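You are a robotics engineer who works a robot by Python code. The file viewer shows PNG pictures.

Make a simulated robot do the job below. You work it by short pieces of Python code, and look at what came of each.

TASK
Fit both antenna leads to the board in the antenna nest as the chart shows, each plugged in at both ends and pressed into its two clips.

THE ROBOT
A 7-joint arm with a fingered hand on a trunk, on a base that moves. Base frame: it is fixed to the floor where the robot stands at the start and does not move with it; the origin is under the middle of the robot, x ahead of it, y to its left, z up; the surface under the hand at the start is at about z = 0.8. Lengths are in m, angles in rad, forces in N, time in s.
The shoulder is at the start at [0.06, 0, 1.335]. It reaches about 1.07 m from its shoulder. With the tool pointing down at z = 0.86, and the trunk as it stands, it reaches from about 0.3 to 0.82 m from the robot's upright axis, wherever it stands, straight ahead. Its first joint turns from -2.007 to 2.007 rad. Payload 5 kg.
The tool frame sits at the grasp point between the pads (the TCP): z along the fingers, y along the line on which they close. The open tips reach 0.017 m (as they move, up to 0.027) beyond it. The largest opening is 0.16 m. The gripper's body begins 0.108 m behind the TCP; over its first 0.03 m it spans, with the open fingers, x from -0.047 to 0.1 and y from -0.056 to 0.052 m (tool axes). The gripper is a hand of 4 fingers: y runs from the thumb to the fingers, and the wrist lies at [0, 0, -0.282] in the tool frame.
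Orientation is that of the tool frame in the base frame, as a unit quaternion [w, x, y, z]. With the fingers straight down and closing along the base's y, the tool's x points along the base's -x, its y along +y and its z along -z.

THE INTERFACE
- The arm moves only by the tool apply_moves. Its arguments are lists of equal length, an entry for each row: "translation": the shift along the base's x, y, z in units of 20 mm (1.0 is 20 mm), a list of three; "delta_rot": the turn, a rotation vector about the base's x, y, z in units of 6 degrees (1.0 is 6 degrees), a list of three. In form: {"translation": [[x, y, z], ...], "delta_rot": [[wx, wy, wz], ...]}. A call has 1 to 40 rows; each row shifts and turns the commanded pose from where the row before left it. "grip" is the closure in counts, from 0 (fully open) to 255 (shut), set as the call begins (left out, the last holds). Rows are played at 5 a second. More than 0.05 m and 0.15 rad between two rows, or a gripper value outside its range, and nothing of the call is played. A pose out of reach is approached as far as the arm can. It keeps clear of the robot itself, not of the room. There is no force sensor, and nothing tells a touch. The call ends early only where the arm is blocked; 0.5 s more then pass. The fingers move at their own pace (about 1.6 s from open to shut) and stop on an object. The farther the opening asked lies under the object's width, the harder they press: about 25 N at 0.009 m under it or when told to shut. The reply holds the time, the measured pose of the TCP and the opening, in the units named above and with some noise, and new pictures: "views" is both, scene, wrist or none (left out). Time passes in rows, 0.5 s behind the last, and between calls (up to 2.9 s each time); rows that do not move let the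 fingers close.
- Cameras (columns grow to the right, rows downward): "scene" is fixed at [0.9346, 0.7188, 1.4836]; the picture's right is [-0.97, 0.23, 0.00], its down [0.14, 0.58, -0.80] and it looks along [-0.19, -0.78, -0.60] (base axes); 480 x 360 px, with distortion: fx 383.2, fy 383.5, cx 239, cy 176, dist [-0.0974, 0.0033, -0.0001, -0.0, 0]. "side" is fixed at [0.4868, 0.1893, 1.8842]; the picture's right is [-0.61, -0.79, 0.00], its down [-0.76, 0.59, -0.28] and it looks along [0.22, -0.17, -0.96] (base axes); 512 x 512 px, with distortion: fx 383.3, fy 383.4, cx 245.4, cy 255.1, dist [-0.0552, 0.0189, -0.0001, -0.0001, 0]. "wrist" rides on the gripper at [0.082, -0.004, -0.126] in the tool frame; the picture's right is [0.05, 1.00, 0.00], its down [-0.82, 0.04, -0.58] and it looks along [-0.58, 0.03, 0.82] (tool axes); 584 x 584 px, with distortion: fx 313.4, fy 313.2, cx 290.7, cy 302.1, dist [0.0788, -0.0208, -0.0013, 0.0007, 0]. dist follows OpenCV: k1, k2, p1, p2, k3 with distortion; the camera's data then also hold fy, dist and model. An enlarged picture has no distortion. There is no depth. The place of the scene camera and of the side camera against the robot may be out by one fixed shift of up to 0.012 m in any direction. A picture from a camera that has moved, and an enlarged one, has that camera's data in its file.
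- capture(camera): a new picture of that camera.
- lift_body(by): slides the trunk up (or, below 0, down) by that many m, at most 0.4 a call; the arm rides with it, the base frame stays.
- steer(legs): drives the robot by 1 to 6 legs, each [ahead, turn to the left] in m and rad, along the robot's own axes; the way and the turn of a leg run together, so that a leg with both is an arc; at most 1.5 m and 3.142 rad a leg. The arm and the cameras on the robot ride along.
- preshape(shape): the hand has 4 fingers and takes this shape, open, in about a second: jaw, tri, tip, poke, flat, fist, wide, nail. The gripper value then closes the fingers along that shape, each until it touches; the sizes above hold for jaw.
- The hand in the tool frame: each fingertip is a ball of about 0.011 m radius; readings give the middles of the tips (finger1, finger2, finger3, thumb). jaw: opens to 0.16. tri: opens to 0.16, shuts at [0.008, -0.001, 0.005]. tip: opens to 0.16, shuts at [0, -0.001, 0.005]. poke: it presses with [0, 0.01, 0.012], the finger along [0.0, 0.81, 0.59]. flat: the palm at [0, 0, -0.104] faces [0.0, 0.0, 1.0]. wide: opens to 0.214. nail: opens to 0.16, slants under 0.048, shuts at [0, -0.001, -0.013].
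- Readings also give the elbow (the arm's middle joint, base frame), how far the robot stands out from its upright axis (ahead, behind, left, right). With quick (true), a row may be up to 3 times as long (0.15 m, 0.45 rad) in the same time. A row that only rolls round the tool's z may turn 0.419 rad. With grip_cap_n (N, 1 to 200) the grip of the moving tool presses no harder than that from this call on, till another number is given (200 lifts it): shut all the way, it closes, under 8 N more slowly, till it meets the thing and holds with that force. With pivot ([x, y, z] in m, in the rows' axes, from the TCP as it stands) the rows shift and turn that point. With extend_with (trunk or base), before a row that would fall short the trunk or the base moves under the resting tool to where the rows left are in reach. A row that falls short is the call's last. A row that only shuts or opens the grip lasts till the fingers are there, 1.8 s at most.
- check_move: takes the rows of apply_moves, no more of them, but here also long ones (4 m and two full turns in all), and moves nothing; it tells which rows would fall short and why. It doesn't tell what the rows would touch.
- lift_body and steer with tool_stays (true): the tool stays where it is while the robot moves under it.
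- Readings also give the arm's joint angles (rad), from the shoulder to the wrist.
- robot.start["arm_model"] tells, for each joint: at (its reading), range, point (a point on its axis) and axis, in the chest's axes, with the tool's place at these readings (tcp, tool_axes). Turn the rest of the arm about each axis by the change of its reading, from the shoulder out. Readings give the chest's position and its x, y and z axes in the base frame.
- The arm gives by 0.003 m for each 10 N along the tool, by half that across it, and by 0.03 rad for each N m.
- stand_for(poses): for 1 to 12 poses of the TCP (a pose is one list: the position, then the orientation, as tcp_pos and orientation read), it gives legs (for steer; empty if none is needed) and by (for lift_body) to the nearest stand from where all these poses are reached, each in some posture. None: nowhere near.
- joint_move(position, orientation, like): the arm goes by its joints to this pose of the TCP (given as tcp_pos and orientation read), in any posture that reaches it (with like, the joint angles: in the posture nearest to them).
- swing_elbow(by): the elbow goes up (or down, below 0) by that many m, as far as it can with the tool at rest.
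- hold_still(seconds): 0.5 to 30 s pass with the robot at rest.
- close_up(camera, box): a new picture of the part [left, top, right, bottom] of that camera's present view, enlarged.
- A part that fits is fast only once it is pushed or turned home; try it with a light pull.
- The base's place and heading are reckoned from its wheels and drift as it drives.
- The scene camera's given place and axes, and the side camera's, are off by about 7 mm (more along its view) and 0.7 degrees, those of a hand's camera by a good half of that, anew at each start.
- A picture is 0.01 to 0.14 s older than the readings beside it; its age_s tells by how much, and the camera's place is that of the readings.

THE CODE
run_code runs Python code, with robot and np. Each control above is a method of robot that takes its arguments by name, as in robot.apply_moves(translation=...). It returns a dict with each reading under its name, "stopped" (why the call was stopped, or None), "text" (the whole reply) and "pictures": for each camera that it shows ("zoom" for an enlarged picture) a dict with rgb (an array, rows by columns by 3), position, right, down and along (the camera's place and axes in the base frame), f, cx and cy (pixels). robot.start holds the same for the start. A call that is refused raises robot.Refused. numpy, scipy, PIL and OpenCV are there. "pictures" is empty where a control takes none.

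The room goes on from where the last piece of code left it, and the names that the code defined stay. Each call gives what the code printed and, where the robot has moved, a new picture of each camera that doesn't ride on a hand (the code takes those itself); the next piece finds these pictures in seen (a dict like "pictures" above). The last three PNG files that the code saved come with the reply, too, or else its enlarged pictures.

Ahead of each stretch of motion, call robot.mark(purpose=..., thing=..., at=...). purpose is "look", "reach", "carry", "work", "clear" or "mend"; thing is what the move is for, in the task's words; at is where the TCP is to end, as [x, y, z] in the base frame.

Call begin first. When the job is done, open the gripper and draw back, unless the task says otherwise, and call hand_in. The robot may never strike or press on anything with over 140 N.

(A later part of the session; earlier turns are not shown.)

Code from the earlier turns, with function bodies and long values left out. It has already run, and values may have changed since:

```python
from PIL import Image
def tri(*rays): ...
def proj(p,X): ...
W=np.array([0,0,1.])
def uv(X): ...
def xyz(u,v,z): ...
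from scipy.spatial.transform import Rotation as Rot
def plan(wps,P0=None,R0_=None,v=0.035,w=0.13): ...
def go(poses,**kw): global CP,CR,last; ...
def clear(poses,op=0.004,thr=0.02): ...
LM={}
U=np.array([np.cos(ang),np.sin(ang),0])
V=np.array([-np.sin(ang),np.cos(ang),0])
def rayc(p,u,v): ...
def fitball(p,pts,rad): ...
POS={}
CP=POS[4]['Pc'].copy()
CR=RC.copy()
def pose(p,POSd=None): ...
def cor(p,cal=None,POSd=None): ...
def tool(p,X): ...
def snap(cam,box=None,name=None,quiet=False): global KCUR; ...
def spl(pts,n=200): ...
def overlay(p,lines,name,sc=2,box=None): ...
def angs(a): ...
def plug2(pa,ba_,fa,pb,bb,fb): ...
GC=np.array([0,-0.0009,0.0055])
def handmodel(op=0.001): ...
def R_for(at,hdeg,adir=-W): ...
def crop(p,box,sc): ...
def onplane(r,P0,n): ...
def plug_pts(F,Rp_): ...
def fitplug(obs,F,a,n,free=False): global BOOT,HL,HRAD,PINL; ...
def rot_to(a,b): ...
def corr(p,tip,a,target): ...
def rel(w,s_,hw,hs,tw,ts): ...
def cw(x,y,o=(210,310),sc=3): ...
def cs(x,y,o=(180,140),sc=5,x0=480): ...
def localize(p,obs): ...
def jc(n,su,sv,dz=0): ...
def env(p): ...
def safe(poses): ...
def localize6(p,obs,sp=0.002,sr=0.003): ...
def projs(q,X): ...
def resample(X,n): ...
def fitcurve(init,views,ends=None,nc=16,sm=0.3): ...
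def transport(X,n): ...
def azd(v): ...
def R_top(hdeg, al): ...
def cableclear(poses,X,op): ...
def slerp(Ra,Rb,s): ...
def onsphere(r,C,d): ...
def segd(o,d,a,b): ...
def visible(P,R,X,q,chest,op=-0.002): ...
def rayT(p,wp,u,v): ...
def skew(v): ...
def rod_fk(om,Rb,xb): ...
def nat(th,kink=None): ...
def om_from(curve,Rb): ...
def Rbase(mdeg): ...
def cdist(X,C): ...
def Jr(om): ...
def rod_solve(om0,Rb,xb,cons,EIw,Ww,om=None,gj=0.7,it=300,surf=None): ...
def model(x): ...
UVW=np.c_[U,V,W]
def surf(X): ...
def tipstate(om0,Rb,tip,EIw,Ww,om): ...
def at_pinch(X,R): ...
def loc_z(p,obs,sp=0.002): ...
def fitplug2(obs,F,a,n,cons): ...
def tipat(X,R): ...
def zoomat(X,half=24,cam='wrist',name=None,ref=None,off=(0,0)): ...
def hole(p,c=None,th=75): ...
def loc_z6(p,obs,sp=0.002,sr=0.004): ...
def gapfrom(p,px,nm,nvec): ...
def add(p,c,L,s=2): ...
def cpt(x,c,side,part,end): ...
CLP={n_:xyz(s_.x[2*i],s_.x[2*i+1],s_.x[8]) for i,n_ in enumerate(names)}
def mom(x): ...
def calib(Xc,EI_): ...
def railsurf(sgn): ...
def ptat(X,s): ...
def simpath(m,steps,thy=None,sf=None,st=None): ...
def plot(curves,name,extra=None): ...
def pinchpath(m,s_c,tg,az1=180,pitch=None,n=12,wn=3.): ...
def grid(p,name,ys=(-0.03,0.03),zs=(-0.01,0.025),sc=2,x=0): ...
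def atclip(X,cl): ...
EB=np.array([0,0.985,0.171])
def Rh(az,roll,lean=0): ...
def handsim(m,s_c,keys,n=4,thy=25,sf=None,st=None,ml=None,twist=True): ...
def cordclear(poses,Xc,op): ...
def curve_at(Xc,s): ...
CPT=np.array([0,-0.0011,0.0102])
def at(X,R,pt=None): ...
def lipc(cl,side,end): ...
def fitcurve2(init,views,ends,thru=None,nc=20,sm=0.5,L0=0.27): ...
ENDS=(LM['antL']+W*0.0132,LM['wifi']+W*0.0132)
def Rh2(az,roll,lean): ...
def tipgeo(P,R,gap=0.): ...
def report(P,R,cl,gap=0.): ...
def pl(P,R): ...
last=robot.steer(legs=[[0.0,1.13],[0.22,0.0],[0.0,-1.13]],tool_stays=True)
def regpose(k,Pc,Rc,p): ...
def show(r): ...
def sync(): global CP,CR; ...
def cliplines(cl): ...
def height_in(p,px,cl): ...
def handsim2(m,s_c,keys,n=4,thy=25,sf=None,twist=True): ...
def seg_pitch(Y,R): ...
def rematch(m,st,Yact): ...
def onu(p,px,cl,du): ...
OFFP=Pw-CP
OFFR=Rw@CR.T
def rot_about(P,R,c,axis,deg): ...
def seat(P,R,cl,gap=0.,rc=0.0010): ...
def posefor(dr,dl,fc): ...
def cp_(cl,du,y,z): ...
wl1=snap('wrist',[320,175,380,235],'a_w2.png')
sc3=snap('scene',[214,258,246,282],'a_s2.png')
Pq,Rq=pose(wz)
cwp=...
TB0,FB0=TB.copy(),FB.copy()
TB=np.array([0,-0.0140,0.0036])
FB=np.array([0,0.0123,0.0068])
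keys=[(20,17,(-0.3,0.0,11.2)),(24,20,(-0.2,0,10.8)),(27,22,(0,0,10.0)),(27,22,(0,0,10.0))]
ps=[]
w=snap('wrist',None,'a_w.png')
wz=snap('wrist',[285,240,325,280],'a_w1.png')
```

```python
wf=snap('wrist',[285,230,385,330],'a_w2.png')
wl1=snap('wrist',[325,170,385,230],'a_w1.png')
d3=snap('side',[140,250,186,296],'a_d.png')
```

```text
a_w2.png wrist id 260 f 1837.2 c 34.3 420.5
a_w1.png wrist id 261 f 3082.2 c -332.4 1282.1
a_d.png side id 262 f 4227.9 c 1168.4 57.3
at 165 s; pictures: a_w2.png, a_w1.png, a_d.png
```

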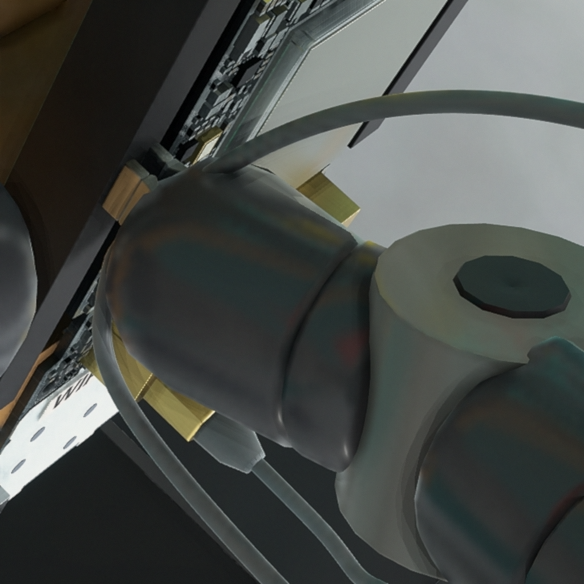

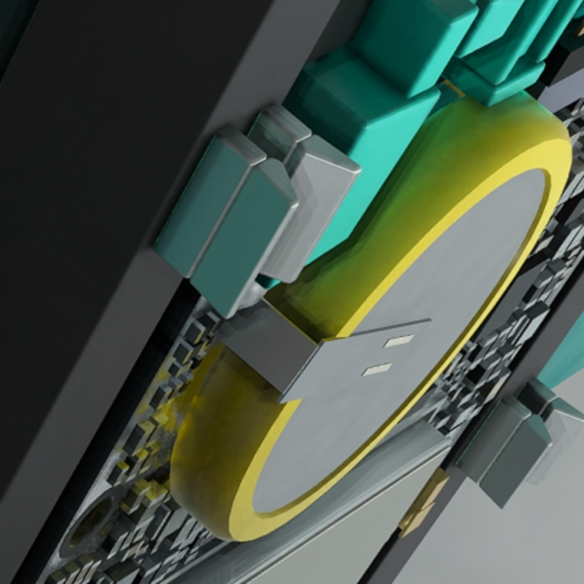

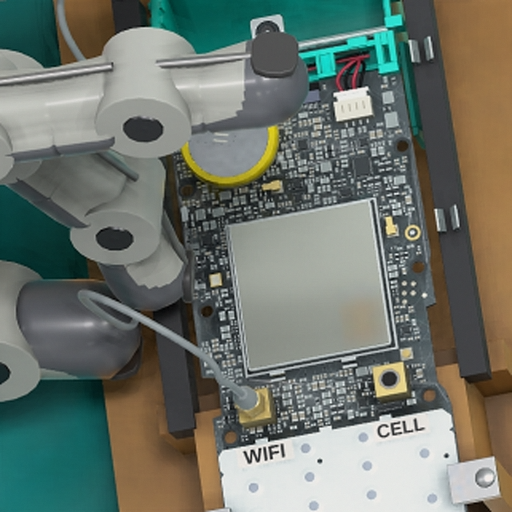

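```python
loc_z6(w,[(cp_('L2',2.93,2.37,0),(311,268),wz,2),(cp_('L2',-2.93,2.37,0),(254,372),wz,2),(cp_('L2',2.93,-2.37,0),(395,214),wz,2),(cp_('L2',2.93,2.37,2),(349,304),wz,2),(cp_('L2',2.93,-2.37,2),(431,251),wz,2),(cp_('L2',-2.93,2.37,2),(291,408),wz,2),
 (cp_('L1',2.93,2.37,0),(216,135),wl1,2),(cp_('L1',-2.93,2.37,0),(154,247),wl1,2),(cp_('L1',2.93,-2.45,4.5),(358,169),wl1,2),(cp_('L1',-2.93,2.45,4.5),(225,316),wl1,2)],sp=0.003,sr=0.004)
Pq,Rq=pose(wz);print(((Pq-CP)@UVW*1e3).round(1))
print(fitball(wf,[(105,265),(118,228),(150,192),(112,320),(135,358)],0.0104))
FBq=np.array([0,0.0146,0.0070]);Fc=Pq+Rq@FBq;print('finger',((uv(Fc)-uv(CLP['L2']))*1e3).round(1))
def onball(p,px,C,r_):
    o,d=rayc(p,*px);b=(C-o)@d;q=r_*r_-np.sum((C-o)**2)+b*b
    return [((uv(o+d*(b+s*np.sqrt(max(q,0))))-uv(CLP['L2']))*1e3).round(1) for s in (-1,1)]
print('exit front',onball(wf,(215,168),Fc,0.0104));print('exit back',onball(wf,(104,275),Fc,0.0113),onball(wf,(104,310),Fc,0.0113))
for px in ((215,168),(260,142),(320,118),(103,290),(104,330),(120,390)):
    o2,d2_=rayc(wf,*px);out=[]
    for du in ((3,6,10,15,20) if px[0]>200 else (-3,-6,-9,-12,-15)):
        X=o2+d2_*((CLP['L2']+U*du*1e-3-o2)@U)/(d2_@U);out.append(((uv(X)-uv(CLP['L2']))*1e3).round(1).tolist())
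    print(px,out)
```

```text
loc [ 1.6   2.   -0.21  0.34 -4.2   0.77] [-0.4 -0.6 -0.7 -0.1 -1.4 -0.6  0.9  0.5  0.7 -0.4  0.5  0.5 -0.6 -0.9 -1.3  0.8  0.1  0.3  2.   0.5]
[-0.5  3.8  0.3]
(array([0.0138, 0.0067, 0.0096]), np.float64(6.25614394563663e-05))
finger [-0.5  1.1 12.7]
exit front [array([7.8, 0.2, 6.5]), array([ 3. , -4.8,  5. ])]
exit back [array([-0.7, 10.2,  6. ]), array([-6.9,  4.6,  4.1])] [array([-3. , 11. ,  7.9]), array([-8.1,  6.6,  6.4])]
(215, 168) [[3.0, -4.8, 5.0], [6.0, -1.7, 5.9], [10.0, 2.6, 7.2], [15.0, 7.9, 8.8], [20.0, 13.1, 10.4]]
(260, 142) [[3.0, -11.3, 5.4], [6.0, -8.0, 6.3], [10.0, -3.5, 7.6], [15.0, 2.1, 9.1], [20.0, 7.6, 10.7]]
(320, 118) [[3.0, -19.3, 6.8], [6.0, -15.8, 7.7], [10.0, -11.0, 8.9], [15.0, -5.1, 10.4], [20.0, 0.9, 11.9]]
(103, 290) [[-3.0, 9.4, 6.4], [-6.0, 6.8, 5.5], [-9.0, 4.2, 4.6], [-12.0, 1.5, 3.7], [-15.0, -1.1, 2.9]]
(104, 330) [[-3.0, 12.6, 9.3], [-6.0, 10.1, 8.5], [-9.0, 7.5, 7.7], [-12.0, 4.9, 6.9], [-15.0, 2.4, 6.1]]
(120, 390) [[-3.0, 16.2, 14.3], [-6.0, 13.7, 13.6], [-9.0, 11.2, 13.0], [-12.0, 8.7, 12.3], [-15.0, 6.3, 11.6]]
at 165 s; pictures: none, as the robot has not moved
```

```python
ps=[(CP-V*0.0012+W*0.0003,CR),(CP-V*0.0024+W*0.0003,CR),(CP-V*0.0033+W*0.0003,CR)]
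r=go(ps)
w=snap('wrist',None,'a_w.png')
wzp=wz
wz=snap('wrist',[280,240,320,280],'a_w1.png')
wf=snap('wrist',[285,230,385,330],'a_w2.png')
```

```text
t 166.5 stopped None uv [0.0365 0.049  0.8526] err mm [1.  2.7 1.7] deg [-0.15 -0.29  0.06]
 open 0.0042 tips [[0.0301, 0.1243, -0.0139], [0.0, 0.012, 0.0057], [-0.0309, 0.1238, -0.0147], [0.0003, -0.0144, 0.0042]] q [-0.473, 1.651, -0.365, 0.782, -0.646, 2.044, 1.518] elbow [-0.11  0.09  1.27]
pose 61 reading-chain [1.  2.7 1.7] cam-chain [-0.5  4.2  2.5] [-0.15 -0.29  0.06]
a_w.png wrist id 263 f 313.4 c 290.7 302.1
a_w1.png wrist id 264 f 4583.8 c 156.6 905.8
a_w2.png wrist id 265 f 1837.2 c 34.3 420.5
at 166 s; pictures: scene, side, a_w.png, a_w1.png, a_w2.png
```

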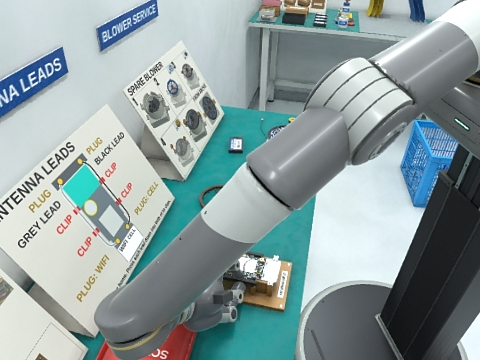

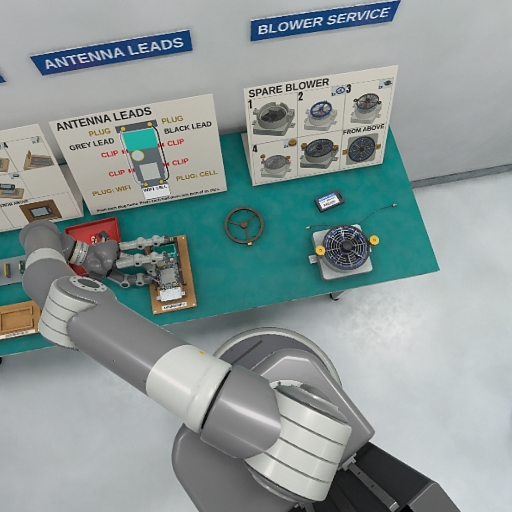

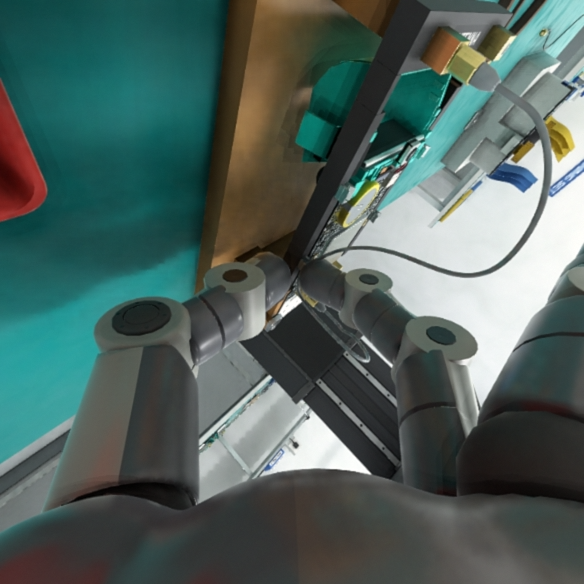

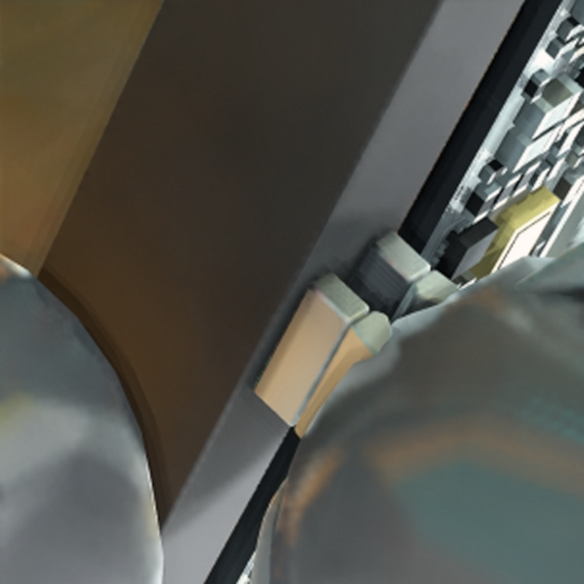

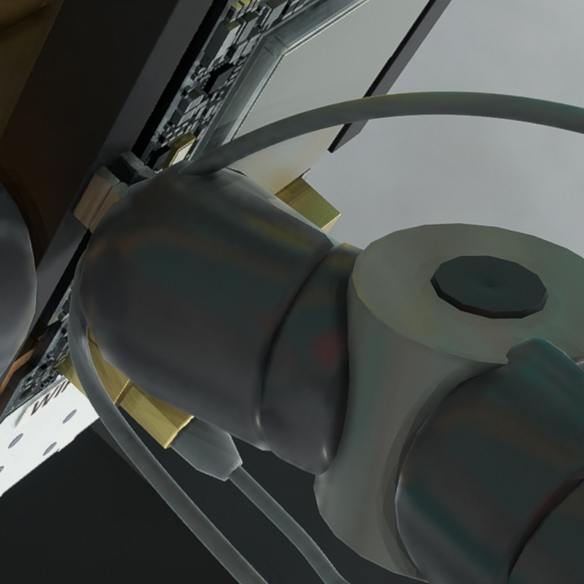

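```python
ps=[(CP+W*0.0013,CR),(CP+W*0.0026,CR),(CP+W*0.0036,CR)]
r=go(ps)
w=snap('wrist',None,'a_w.png')
wz=snap('wrist',[278,238,322,282],'a_w1.png')
wf=snap('wrist',[285,230,385,330],'a_w2.png')
```

```text
t 167.5 stopped None uv [0.0365 0.0475 0.8545] err mm [0.3 1.4 0. ] deg [ 0.   -0.17  0.09]
 open 0.001 tips [[0.0301, 0.1243, -0.0139], [-0.0004, 0.0116, 0.0071], [-0.0309, 0.1238, -0.0147], [0.0003, -0.0144, 0.0042]] q [-0.473, 1.641, -0.365, 0.798, -0.642, 2.032, 1.522] elbow [-0.1   0.09  1.27]
pose 62 reading-chain [0.3 1.4 0. ] cam-chain [-1.7  2.1  0.2] [ 0.   -0.17  0.09]
a_w.png wrist id 266 f 313.4 c 290.7 302.1
a_w1.png wrist id 267 f 4164.9 c 168.4 849.7
a_w2.png wrist id 268 f 1837.2 c 34.3 420.5
at 167 s; pictures: scene, side, a_w.png, a_w1.png, a_w2.png
```

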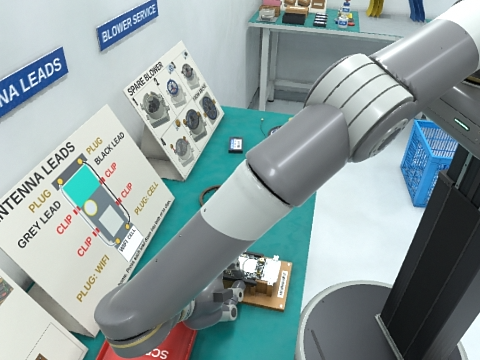

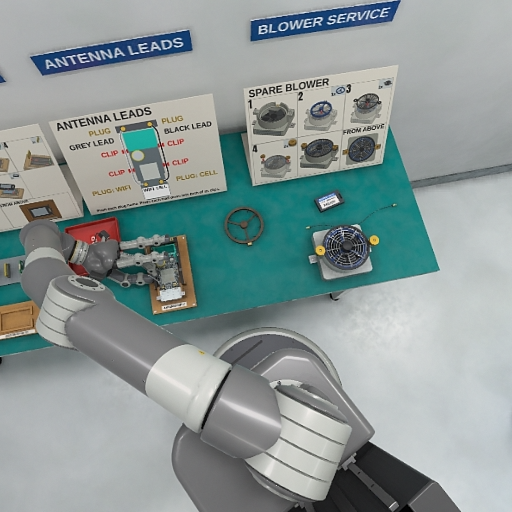

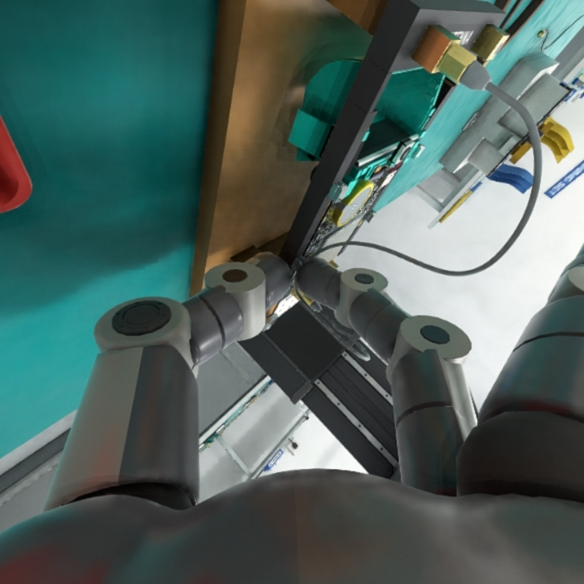

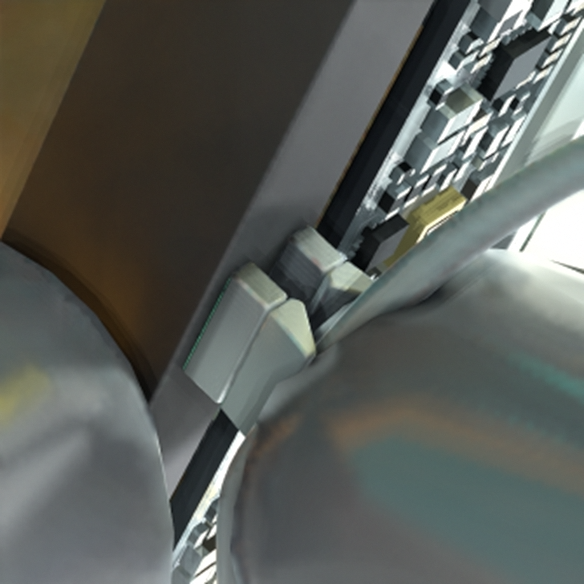

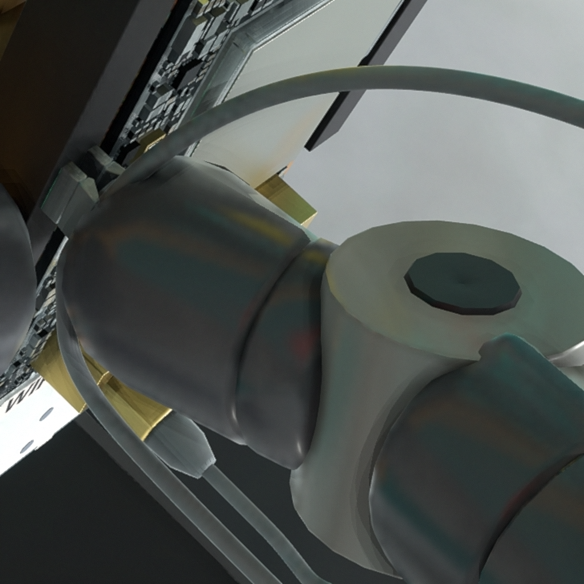

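```python
Image.fromarray(crop(wz,[170,200,470,480],4)).save('a_c2.png')
loc_z6(w,[(cp_('L2',2.93,2.37,0),(230,275),wz,2),(cp_('L2',-2.93,2.37,0),(184,369),wz,2),(cp_('L2',2.93,-2.37,0),(312,227),wz,2),(cp_('L2',2.93,2.37,2),(264,307),wz,2),(cp_('L2',2.93,-2.37,2),(346,259),wz,2),(cp_('L2',-2.93,2.37,2),(220,404),wz,2),(cp_('L2',2.93,2.45,4.5),(311,356),wz,2)],sp=0.0012,sr=0.003)
Pq,Rq=pose(wz);print(((Pq-CP)@UVW*1e3).round(1))
fb=fitball(wf,[(66,265),(80,222),(115,183),(72,318),(97,358)],0.0104);print(fb)
Fc=Pq+Rq@np.array([0,fb[0][0]+0.0006,0.0069]);print('finger',((uv(Fc)-uv(CLP['L2']))*1e3).round(1))
def tab(p,px,dus,cl='L2'):
    o2,d2_=rayc(p,*px);out=[]
    for du in dus:
        X=o2+d2_*((CLP[cl]+U*du*1e-3-o2)@U)/(d2_@U);out.append(((uv(X)-uv(CLP[cl]))*1e3).round(1).tolist())
    print(px,out)
for px in ((345,328),(380,297),(440,250),(520,195)): tab(wz,px,(0,3,6,10,15))
for px in ((235,480),(230,540)): tab(wz,px,(-6,-9,-12,-15))
```

```text
loc [ 1.12  1.13 -0.44  1.26 -1.12 -1.  ] [ 0.6 -0.3 -1.1  0.6 -1.4 -1.3  2.   1.3 -0.2 -0.  -1.2  0.4  1.  -0.6]
[-0.1  2.  -0.4]
(array([0.0108, 0.0069, 0.0101]), np.float64(1.074714024652812e-05))
finger [-0.9 -1.9 13.7]
(345, 328) [[-0.0, -2.5, 3.3], [3.0, 0.4, 4.3], [6.0, 3.2, 5.4], [10.0, 7.1, 6.8], [15.0, 11.9, 8.5]]
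(380, 297) [[0.0, -5.0, 3.0], [3.0, -2.1, 4.1], [6.0, 0.9, 5.1], [10.0, 4.8, 6.5], [15.0, 9.7, 8.3]]
(440, 250) [[-0.0, -9.2, 2.8], [3.0, -6.2, 3.8], [6.0, -3.1, 4.9], [10.0, 1.0, 6.3], [15.0, 6.0, 8.1]]
(520, 195) [[0.0, -14.7, 2.7], [3.0, -11.5, 3.8], [6.0, -8.3, 4.8], [10.0, -4.0, 6.2], [15.0, 1.3, 8.0]]
(235, 480) [[-6.0, 1.9, 3.9], [-9.0, -0.8, 3.0], [-12.0, -3.4, 2.0], [-15.0, -6.0, 1.0]]
(230, 540) [[-6.0, 4.3, 5.9], [-9.0, 1.7, 4.9], [-12.0, -0.8, 4.0], [-15.0, -3.4, 3.1]]
at 167 s; pictures: a_c2.png
```

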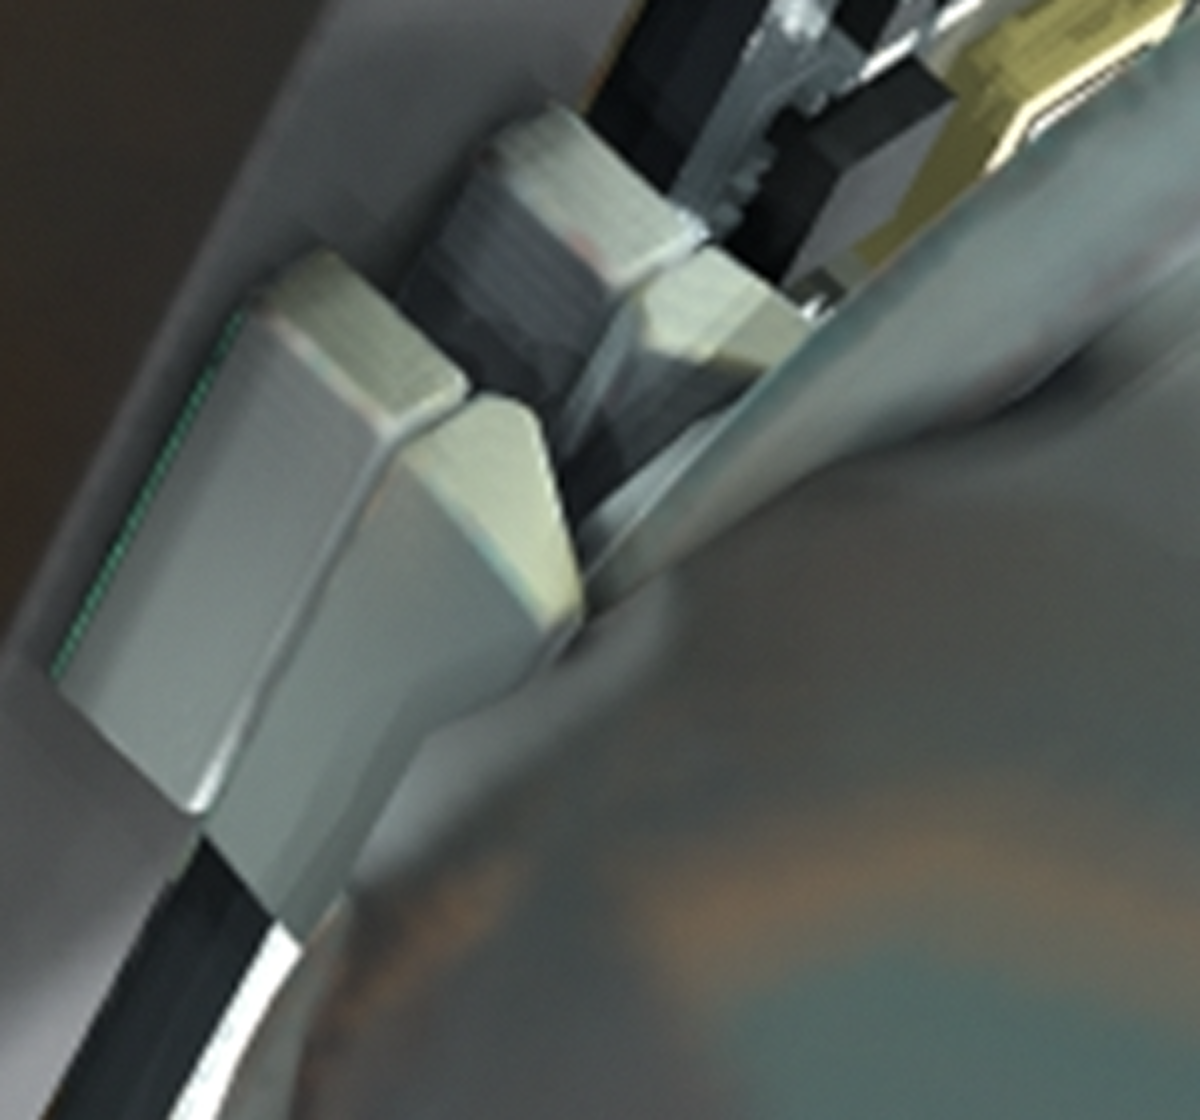

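```python
ps=[(CP-W*0.0012+V*0.0002,CR),(CP-W*0.0016+V*0.0002,CR)]
r=go(ps,grip=244)
w=snap('wrist',None,'a_w.png')
wz=snap('wrist',[278,238,322,282],'a_w1.png')
wf=snap('wrist',[285,230,385,330],'a_w2.png')
```

```text
t 168.3 stopped None uv [0.036  0.0475 0.8526] err mm [-0.3  1.4 -0.3] deg [ 0.12 -0.09  0.01]
 open 0.0081 tips [[0.0301, 0.1243, -0.0139], [-0.0005, 0.0153, 0.0059], [-0.0309, 0.1238, -0.0147], [-0.0001, -0.0164, 0.0043]] q [-0.471, 1.649, -0.365, 0.787, -0.644, 2.037, 1.52] elbow [-0.11  0.09  1.26]
pose 63 reading-chain [-0.3  1.4 -0.3] cam-chain [-1.9  2.2 -0. ] [ 0.12 -0.09  0.01]
a_w.png wrist id 269 f 313.4 c 290.7 302.1
a_w1.png wrist id 270 f 4164.9 c 168.4 849.7
a_w2.png wrist id 271 f 1837.2 c 34.3 420.5
at 168 s; pictures: scene, side, a_w.png, a_w1.png, a_w2.png
```

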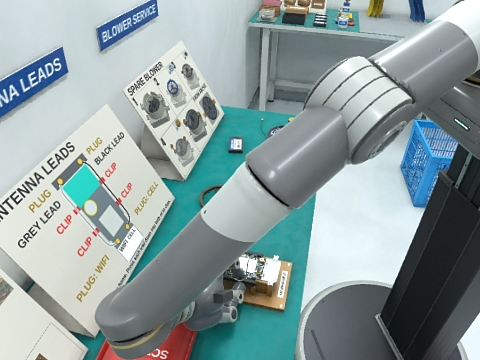

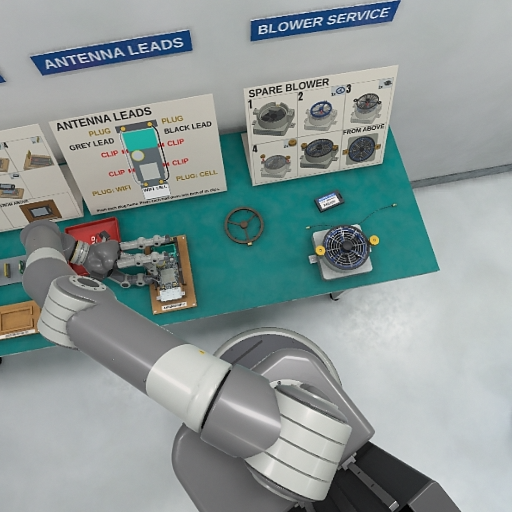

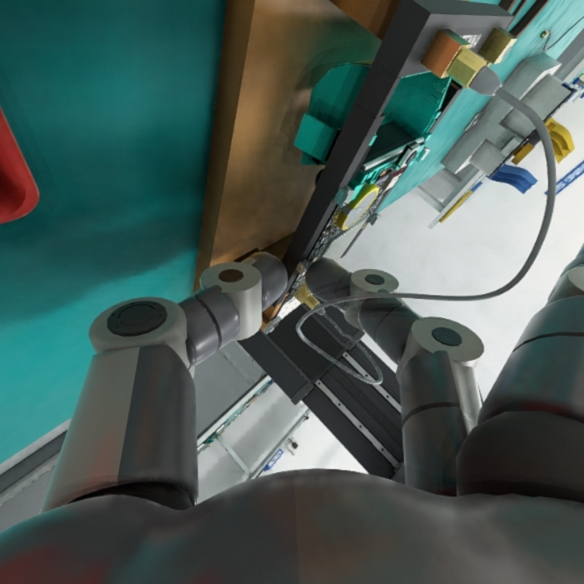

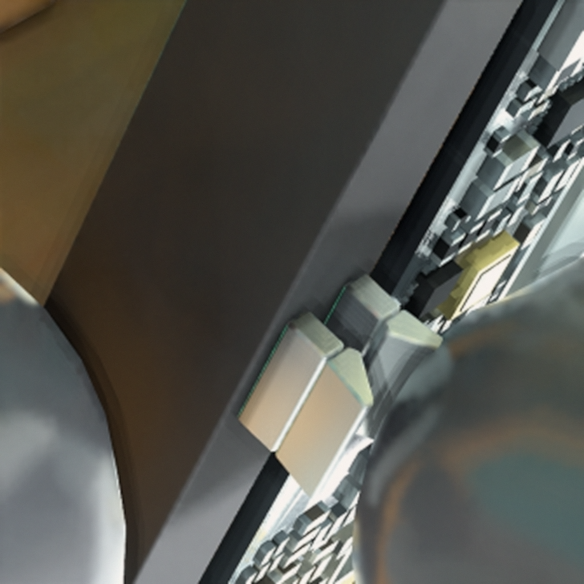

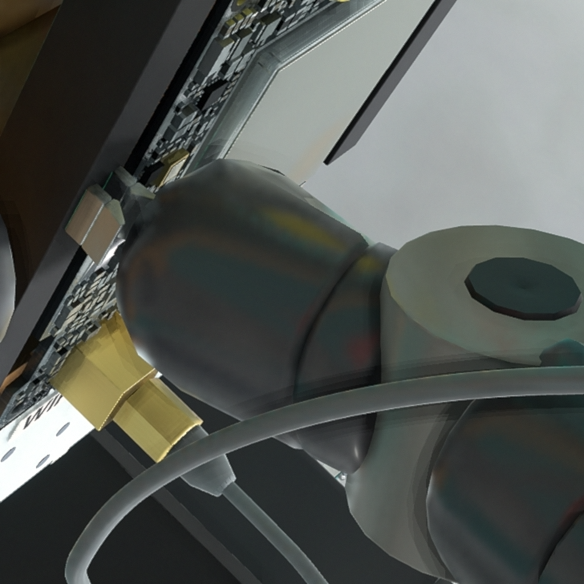

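```python
wa2=snap('wrist',[280,70,570,360],'a_w1.png')
wc=snap('wrist',[285,280,395,390],'a_w2.png')
d3=snap('side',[120,235,200,315],'a_d.png')
sc2=snap('scene',[200,235,288,301])
Image.fromarray(np.hstack([np.pad(sc2['rgb'],((0,512-sc2['rgb'].shape[0]),(0,0),(0,0))),d3['rgb']])).save('a_d.png')
```

```text
a_w1.png wrist id 272 f 649.9 c 26.9 464.1
a_w2.png wrist id 273 f 1669.5 c 31.7 117.8
a_d.png side id 274 f 2429.6 c 800.1 128.9
None scene id 275 f 2037.8 c 212.8 -314.3
at 168 s; pictures: a_w1.png, a_w2.png, a_d.png
```

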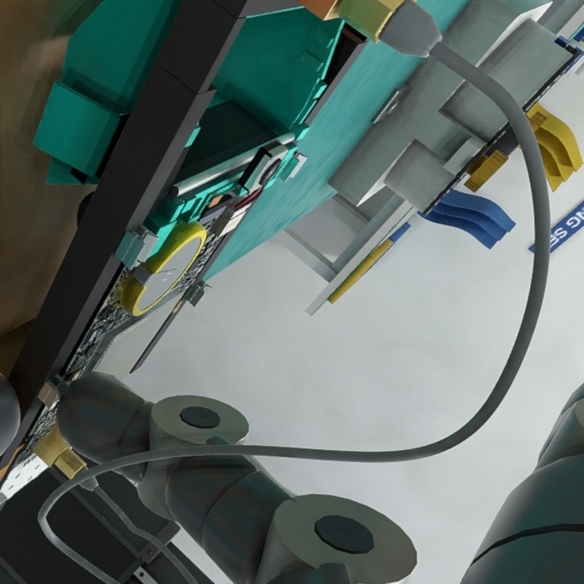

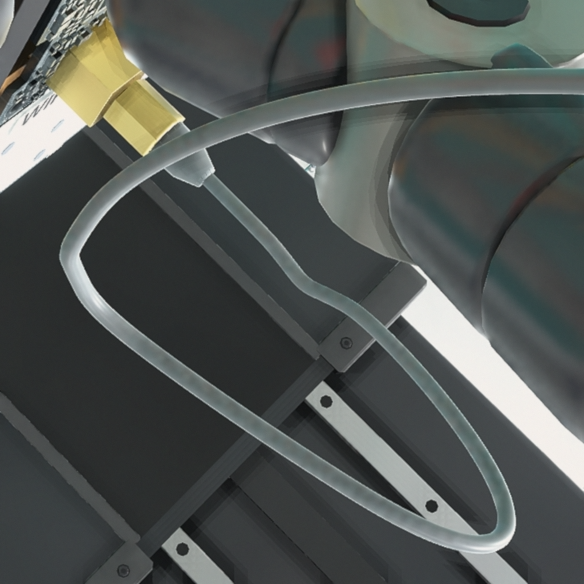

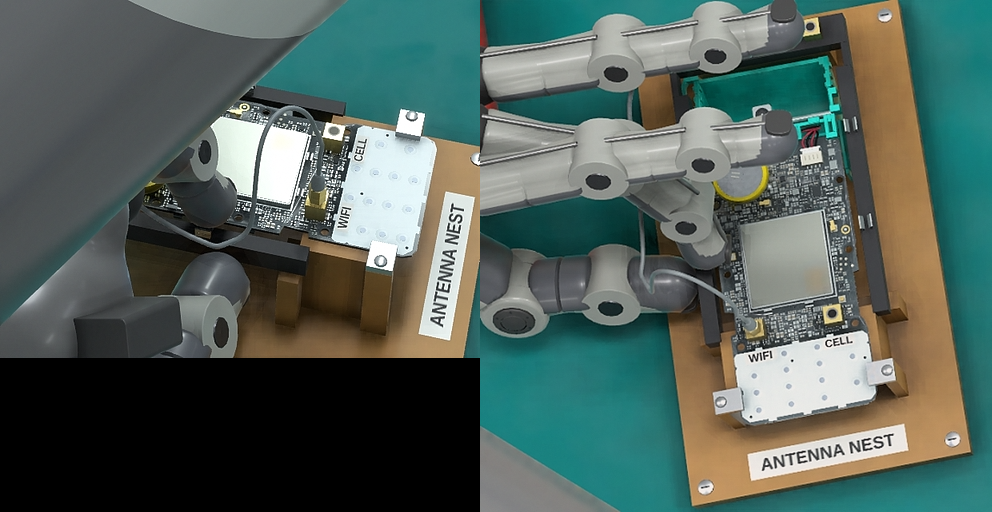

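```python
loc_z6(w,[(cp_('L2',2.93,2.37,0),(290,324),wz,2),(cp_('L2',-2.93,2.37,0),(240,417),wz,2),(cp_('L2',2.93,-2.37,0),(369,274),wz,2),(cp_('L2',2.93,2.37,2),(325,358),wz,2),(cp_('L2',-2.93,2.37,2),(274,452),wz,2),(cp_('L2',2.93,2.45,4.5),(371,405),wz,2),(cp_('L2',2.93,-2.45,4.5),(440,343),wz,2),(LM['antL']+W*0.0132,(437,45),wa2,3)],sp=0.0015,sr=0.004)
Pq,Rq=pose(wz);print(((Pq-CP)@UVW*1e3).round(1))
fb=fitball(wf,[(118,275),(130,228),(165,186),(123,320),(150,365)],0.0104);print(fb)
Fc=Pq+Rq@np.array([0,fb[0][0]+0.0003,0.0069]);print('finger',((uv(Fc)-uv(CLP['L2']))*1e3).round(1),'lip dist',np.linalg.norm(Fc-cp_('L2',(uv(Fc)-uv(CLP['L2']))[0]*1e3,-2.6,4.5)))
sc3=snap('scene',[220,250,268,286],'a_s2.png')
v1=[(wa2,[(450,57),(490,85),(520,125),(538,185),(541,260),(527,335),(495,400),(450,440),(390,457),(320,455),(250,450),(180,452),(130,460)]),
(wc,[(580,81),(470,82),(370,92),(280,113),(200,140),(130,178),(85,222),(70,257),(85,293),(130,340),(200,392),(290,448),(380,505),(450,538),(490,545),(507,520),(490,470),(450,410),(400,350),(355,308),(310,287),(280,255),(245,215),(212,180)]),
(sc2,[(142,212),(165,229),(190,241),(215,246),(238,238),(250,220),(254,190),(256,160),(263,130),(278,111),(295,106),(310,117),(318,140),(319,170)]),
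(d3,[(152,100),(150,118),(158,210),(161,245),(163,275),(170,289),(176,280),(187,272),(215,281),(240,298),(258,310)])]
init=[LM['antL']+W*0.0132,xyz(0.127,0.031,0.888),xyz(0.112,0.04,0.9),xyz(0.085,0.052,0.893),xyz(0.06,0.062,0.878),xyz(0.035,0.064,0.868),xyz(0.018,0.055,0.872),xyz(0.014,0.04,0.897),xyz(0.006,0.026,0.905),xyz(0,0.018,0.885),LM['wifi']+W*0.0132]
XC6=fitcurve2(spl(init,100),v1,ENDS,None,nc=24,sm=0.8)
Y=resample(XC6,28)[0]
T_=np.diff(Y,axis=0);T_/=np.linalg.norm(T_,axis=1)[:,None];bend=np.r_[0,np.degrees(np.arccos(np.clip((T_[1:]*T_[:-1]).sum(1),-1,1))),0]
for i,y in enumerate(Y): print(i*10,(uv(y)*1000).round(1),(tool(wz,y)*1000).round(1),round(bend[i]))
plot([Y],'p1.png')
```

```text
loc [ 1.36  1.16 -1.62 -0.46  1.61 -0.6 ] [-0.9 -0.8 -1.5  0.  -1.8 -1.3  0.2 -0.  -0.5 -0.1 -0.1 -0.8  4.7  3.  -1.3  0. ]
[-0.   2.1 -1.7]
(array([0.0159, 0.0067, 0.0106]), np.float64(3.662972554596862e-05))
finger [ 0.5 -4.6 14.2] lip dist 0.009951190271944027
a_s2.png scene id 276 f 3738.6 c 190.6 -723.9
curve rms 0.93 length 0.2709
0 [130.9  27.2 867. ] [ 80.   50.8 -23.8] 0
10 [131.2  27.8 877. ] [ 76.   57.8 -29.8] 18
20 [128.4  29.2 886.5] [ 69.3  62.9 -35.2] 17
30 [123.1  31.4 894.7] [ 60.9  66.  -39.6] 11
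40 [116.5  34.2 901.7] [ 51.7  67.4 -43.3] 12
50 [108.9  37.9 907. ] [ 42.3  66.8 -46.6] 21
60 [100.3  42.5 909. ] [ 33.2  63.  -48.3] 32
70 [ 92.1  46.7 905.6] [ 26.9  55.6 -46.9] 24
80 [ 85.5  49.5 898.6] [ 23.7  46.9 -43. ] 6
90 [ 79.2  51.4 891. ] [ 21.1  38.5 -38.2] 6
100 [ 72.3  53.2 884. ] [ 17.6  30.4 -33.4] 7
110 [ 64.5  54.9 877.9] [ 13.   22.8 -28.8] 8
120 [ 55.9  56.5 873. ] [  7.3  15.8 -24.4] 8
130 [ 46.8  58.1 869.2] [  0.5   9.5 -20.5] 10
140 [ 37.1  59.3 866.9] [ -7.4   4.5 -17. ] 21
150 [ 27.2  58.9 868. ] [-16.7   2.8 -13.9] 37
160 [ 20.1  56.3 874.2] [-25.5   6.9 -13. ] 31
170 [ 17.4  52.9 883.2] [-31.4  14.8 -14.5] 16
180 [ 17.4  50.  892.7] [-35.3  23.5 -17.4] 6
190 [ 18.1  47.9 902.5] [-38.6  32.1 -21.4] 15
200 [ 17.3  43.6 911.5] [-42.7  41.1 -22.9] 38
210 [ 13.7  35.8 916. ] [-47.2  48.3 -18.1] 44
220 [  8.8  27.7 913.3] [-49.7  50.1  -8.8] 33
230 [  5.2  22.2 905.8] [-49.4  47.3   0.7] 18
240 [  2.8  19.  896.7] [-47.3  42.    9. ] 15
250 [  0.4  18.3 887. ] [-45.3  34.8  15.7] 8
260 [ -0.9  18.3 877. ] [-42.3  27.3  21.6] 12
270 [ -0.1  17.9 867.1] [-37.3  20.6  27.1] 0
at 168 s; pictures: a_s2.png, p1.png
```

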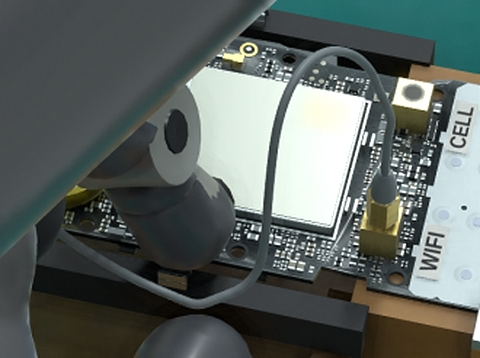

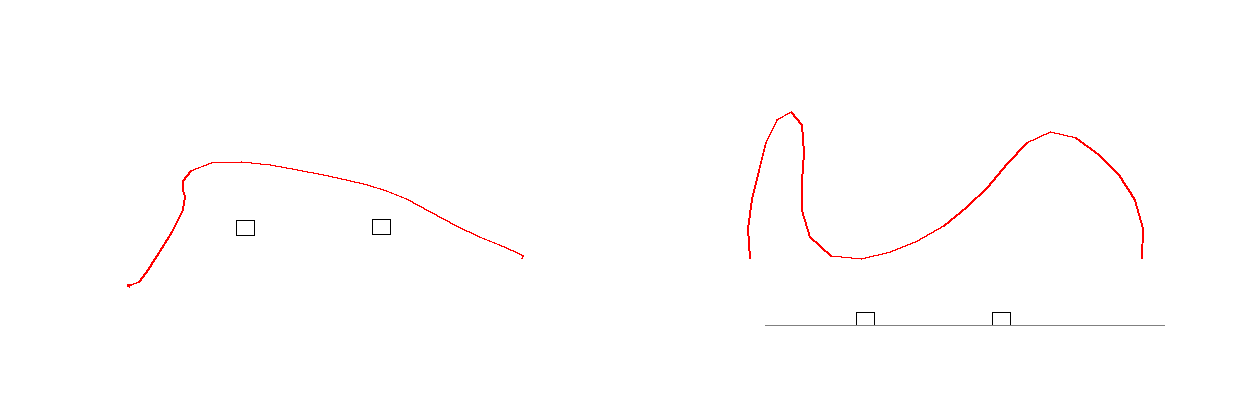

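```python
OFFP=Pq-CP;OFFR=Rq@CR.T
pc,tc=curve_at(XC6,0.137);print((uv(pc)-uv(CLP['L2']))*1e3,azd(-tc),np.degrees(np.arcsin(-tc[2])))
def Rh3(az,roll,lean):
    """lean about the ball line, which stays square to az"""
    R=Rh2(az,roll,0);return Rot.from_rotvec(-(R@EB2)*np.radians(-lean)).as_matrix()@R
EB2=np.array([0,0.9945,0.1045])
R1=Rh3(0,26,-6);print((UVW.T@R1).round(2),(UVW.T@R1@EB2).round(2))
G0=Pq+Rq@GC
def gpose(G,R): return (G-R@GC,R)
Rm1,Rm2=slerp(Rq,R1,0.3),slerp(Rq,R1,0.7)
Gend=pc+R1@np.array([0,0.0005,-0.0135])
wps=[gpose(G0+(pc-G0)*0.45+W*0.002,Rm1)+(0.012,),gpose(pc,Rm2)+(0.014,),gpose(Gend,R1)+(0.014,)]
ps=plan(wps,P0=Pq,R0_=Rq,w=0.11)
for p_ in ps: cordclear([p_],XC6,0.02)
clear(ps,0.02,0.008)
psc=[(P-OFFP,OFFR.T@R) for P,R in ps];safe(psc)
```

```text
[ 1.5347 21.62   22.4666] -6.1 10.496811936588534
[[ 0.99  0.01 -0.1 ]
 [-0.04 -0.9  -0.44]
 [-0.1   0.44 -0.89]] [-0.   -0.94  0.34]
cord clearance {'ftip': (0.0139, 0), 'f2': (0.0128, 0)}
cord clearance {'thtip': (0.0103, 0), 'ftip': (0.0116, 0)}
cord clearance {'thtip': (0.0085, 0), 'ftip': (0.0101, 0)}
cord clearance {'thtip': (0.0077, 0), 'ftip': (0.0087, 0)}
cord clearance {'thtip': (0.0081, 0), 'ftip': (0.0076, 0)}
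cord clearance {'thtip': (0.009, 0), 'ftip': (0.0087, 0), 'f2': (0.0148, 0)}
cord clearance {'nails': (0.0144, 0), 'thtip': (0.0125, 0), 'ftip': (0.0109, 0), 'f2': (0.0135, 0)}
clear {('nails', 'board'): (0.007, 0), ('th', 'tray'): (0.0074, 0)}
rows 7 net turn 32.3
at 168 s; pictures: scene, side
```

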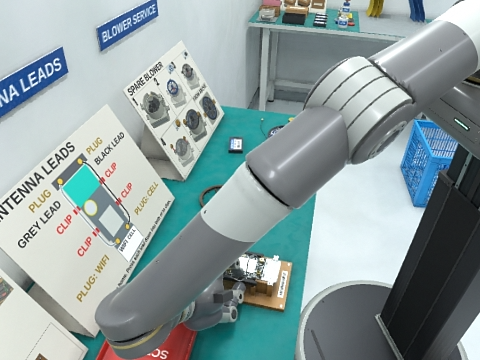

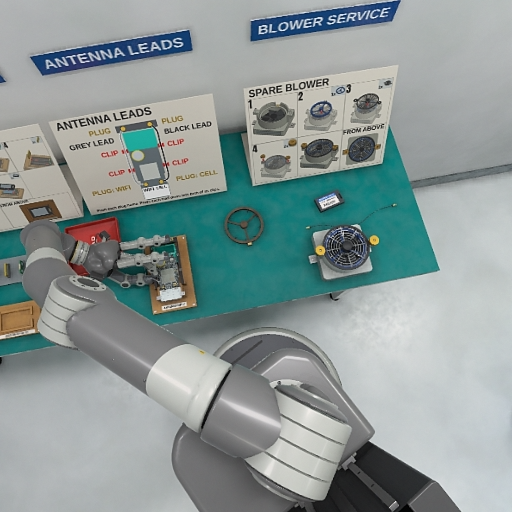

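```python
robot.mark(purpose='mend',thing='grey lead, catch the cord again after it sprang out of the clip',at=psc[-1][0].tolist())
r=go(psc,grip=233)
r=go([psc[-1]],grip=255,grip_cap_n=8)
w=snap('wrist',None,'a_w.png')
wz=snap('wrist',[243,200,353,310],'a_w1.png')
```

```text
t 170.2 stopped None uv [0.0426 0.0641 0.8857] err mm [ 0.6 -0.1 -0.9] deg [-0.24 -0.05 -0.06]
 open 0.0126 tips [[0.0304, 0.125, -0.0148], [0.0001, 0.0172, 0.0064], [-0.0309, 0.1238, -0.0147], [0.0003, -0.0188, 0.0039]] q [-0.522, 1.141, -0.307, 1.546, -0.225, 1.03, 2.058] elbow [-0.13  0.09  1.46]
t 171.3 stopped None uv [0.0424 0.0639 0.8859] err mm [ 0.3 -0.2 -0.7] deg [-0.22 -0.02  0.05]
 open 0.0002 tips [[0.0299, 0.1194, -0.0104], [-0.0002, 0.0091, 0.0055], [-0.0297, 0.1199, -0.0105], [0.0002, -0.0098, 0.0037]] q [-0.522, 1.14, -0.307, 1.548, -0.225, 1.028, 2.058] elbow [-0.13  0.09  1.46]
pose 64 reading-chain [ 0.3 -0.2 -0.7] cam-chain [-0.   2.4 -1.6] [-0.22 -0.02  0.05]
a_w.png wrist id 277 f 313.4 c 290.7 302.1
a_w1.png wrist id 278 f 1668.3 c 253.6 540.3
at 171 s; pictures: scene, side, a_w.png, a_w1.png
```

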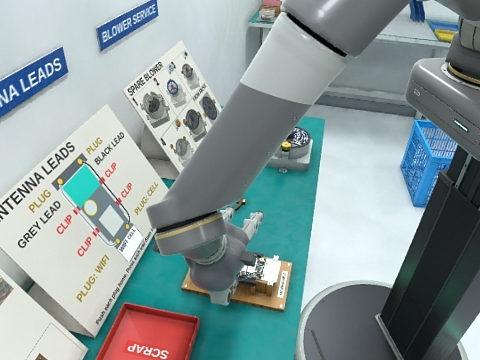

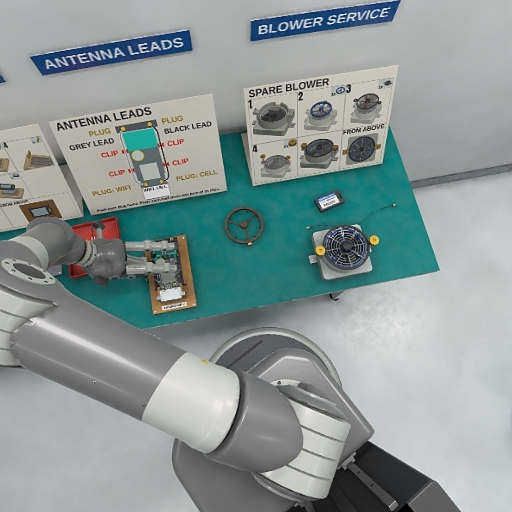

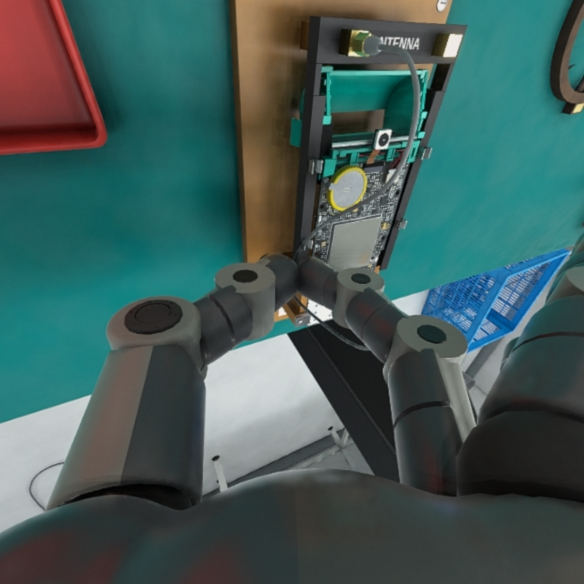

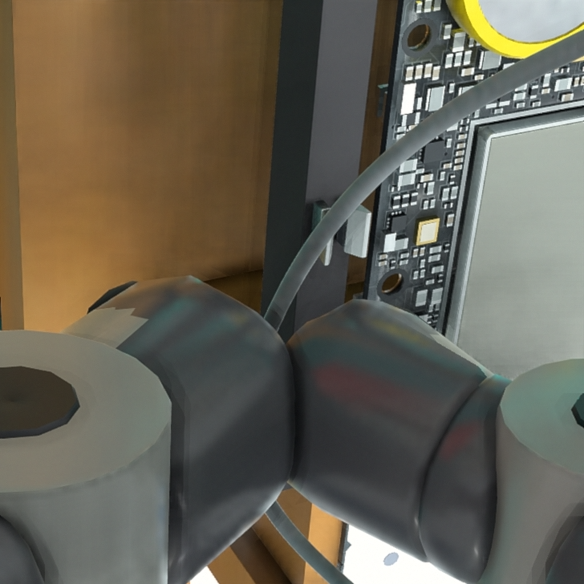

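```python
wa2=snap('wrist',[300,10,480,190],'a_w2.png')
wzz=snap('wrist',[268,240,338,310],'a_w1.png')
for n_ in ('antR','cam'): print(n_,proj(cor(wa2),LM[n_]).round(1))
```

```text
a_w2.png wrist id 279 f 1049.7 c -29.1 938.4
a_w1.png wrist id 280 f 2620.1 c 189.5 517.7
antR [488.1 113.5]
cam [273.3 401.7]
at 171 s; pictures: a_w2.png, a_w1.png
```

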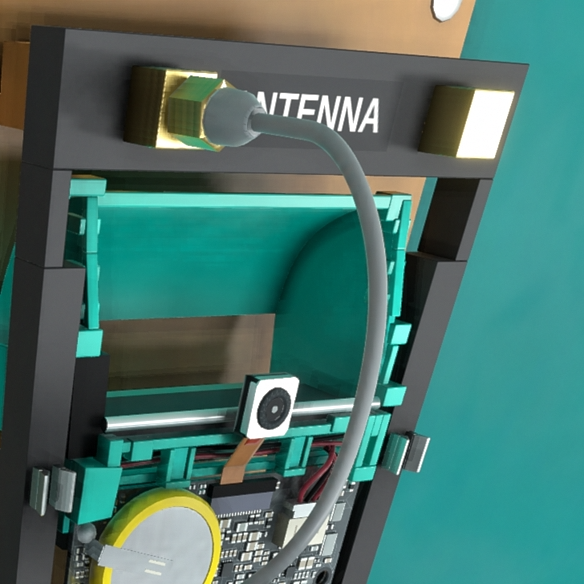

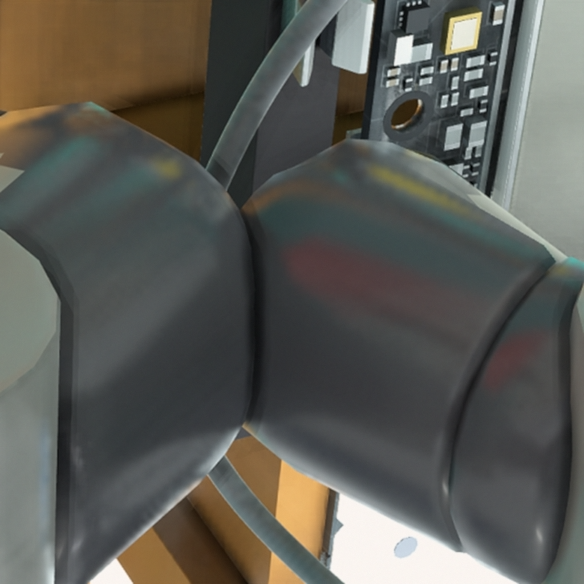

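```python
import inspect
print(TB,FB,TB0,FB0,CPT,GC,EB,EB2)
print(uv(CP),CR, OFFP,OFFR)
print(last['text'] if isinstance(last,dict) and 'text' in last else last)
print(type(w),[k for k in w.keys()])
print(max(POS.keys()),POS[max(POS.keys())])
Image.fromarray(w['rgb']).resize((1168,1168),Image.BICUBIC).save('w.png')
Image.fromarray(wz['rgb']).save('wz.png')
Image.fromarray(wa2['rgb']).save('wa2.png')
```

```text
[ 0.     -0.014   0.0036] [0.     0.0123 0.0068] [ 0.     -0.0099  0.0048] [0.     0.008  0.0067] [ 0.     -0.0011  0.0102] [ 0.     -0.0009  0.0055] [0.    0.985 0.171] [0.     0.9945 0.1045]
[0.0421 0.064  0.8866] [[ 0.8692 -0.4001 -0.2907]
 [-0.4848 -0.8052 -0.3414]
 [-0.0975  0.4376 -0.8938]] [ 0.0009  0.0019 -0.0017] [[ 1.      0.0001  0.0008]
 [-0.0001  1.     -0.0001]
 [-0.0008  0.0001  1.    ]]
time: 171.3
tcp_pos: [0.847, 0.2593, 0.8857]
orientation: [0.208, 0.944, -0.234, -0.102]
opening: 0.0002
shape: tip
fingertips: [[0.0299, 0.1194, -0.0104], [-0.0002, 0.0091, 0.0055], [-0.0297, 0.1199, -0.0105], [0.0002, -0.0098, 0.0037]]
joint angles: [-0.522, 1.14, -0.307, 1.548, -0.225, 1.028, 2.058]
elbow: [0.6954, 0.3628, 1.4595]
joints allow a turn about the tool's z of: [1.745, -5.585]
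trunk travel left (down, up): [-0.941, 0.049]
robot x, y, heading: [0.3086, 0.1957, -0.017]
stands out: [0.68, 0.302, 0.345, 0.345]
chest position: [0.3094, 0.1972, 1.3291]
chest axes: [[0.9999, -0.0166, -0.0001], [0.0166, 0.9999, -0.0001], [0.0001, 0.0001, 1.0]]
<class 'dict'> ['position', 'right', 'down', 'along', 'f', 'cx', 'cy', 'fy', 'dist', 'model', 'age_s', 'rgb', 'cam', 'P', 'R', 'tips', 'k', 'id']
64 {'Pc': array([0.8407, 0.2631, 0.8866]), 'Rc': array([[ 0.8692, -0.4001, -0.2907],
       [-0.4848, -0.8052, -0.3414],
       [-0.0975,  0.4376, -0.8938]]), 'P': array([0.8408, 0.2635, 0.8862]), 'R': array([[ 0.8692, -0.4   , -0.2906],
       [-0.4849, -0.8044, -0.3432],
       [-0.0965,  0.4392, -0.8932]]), 'd': array([0., 0., 0., 0., 0., 0.]), 't': 171.3}
at 171 s; pictures: w.png, wz.png, wa2.png
```

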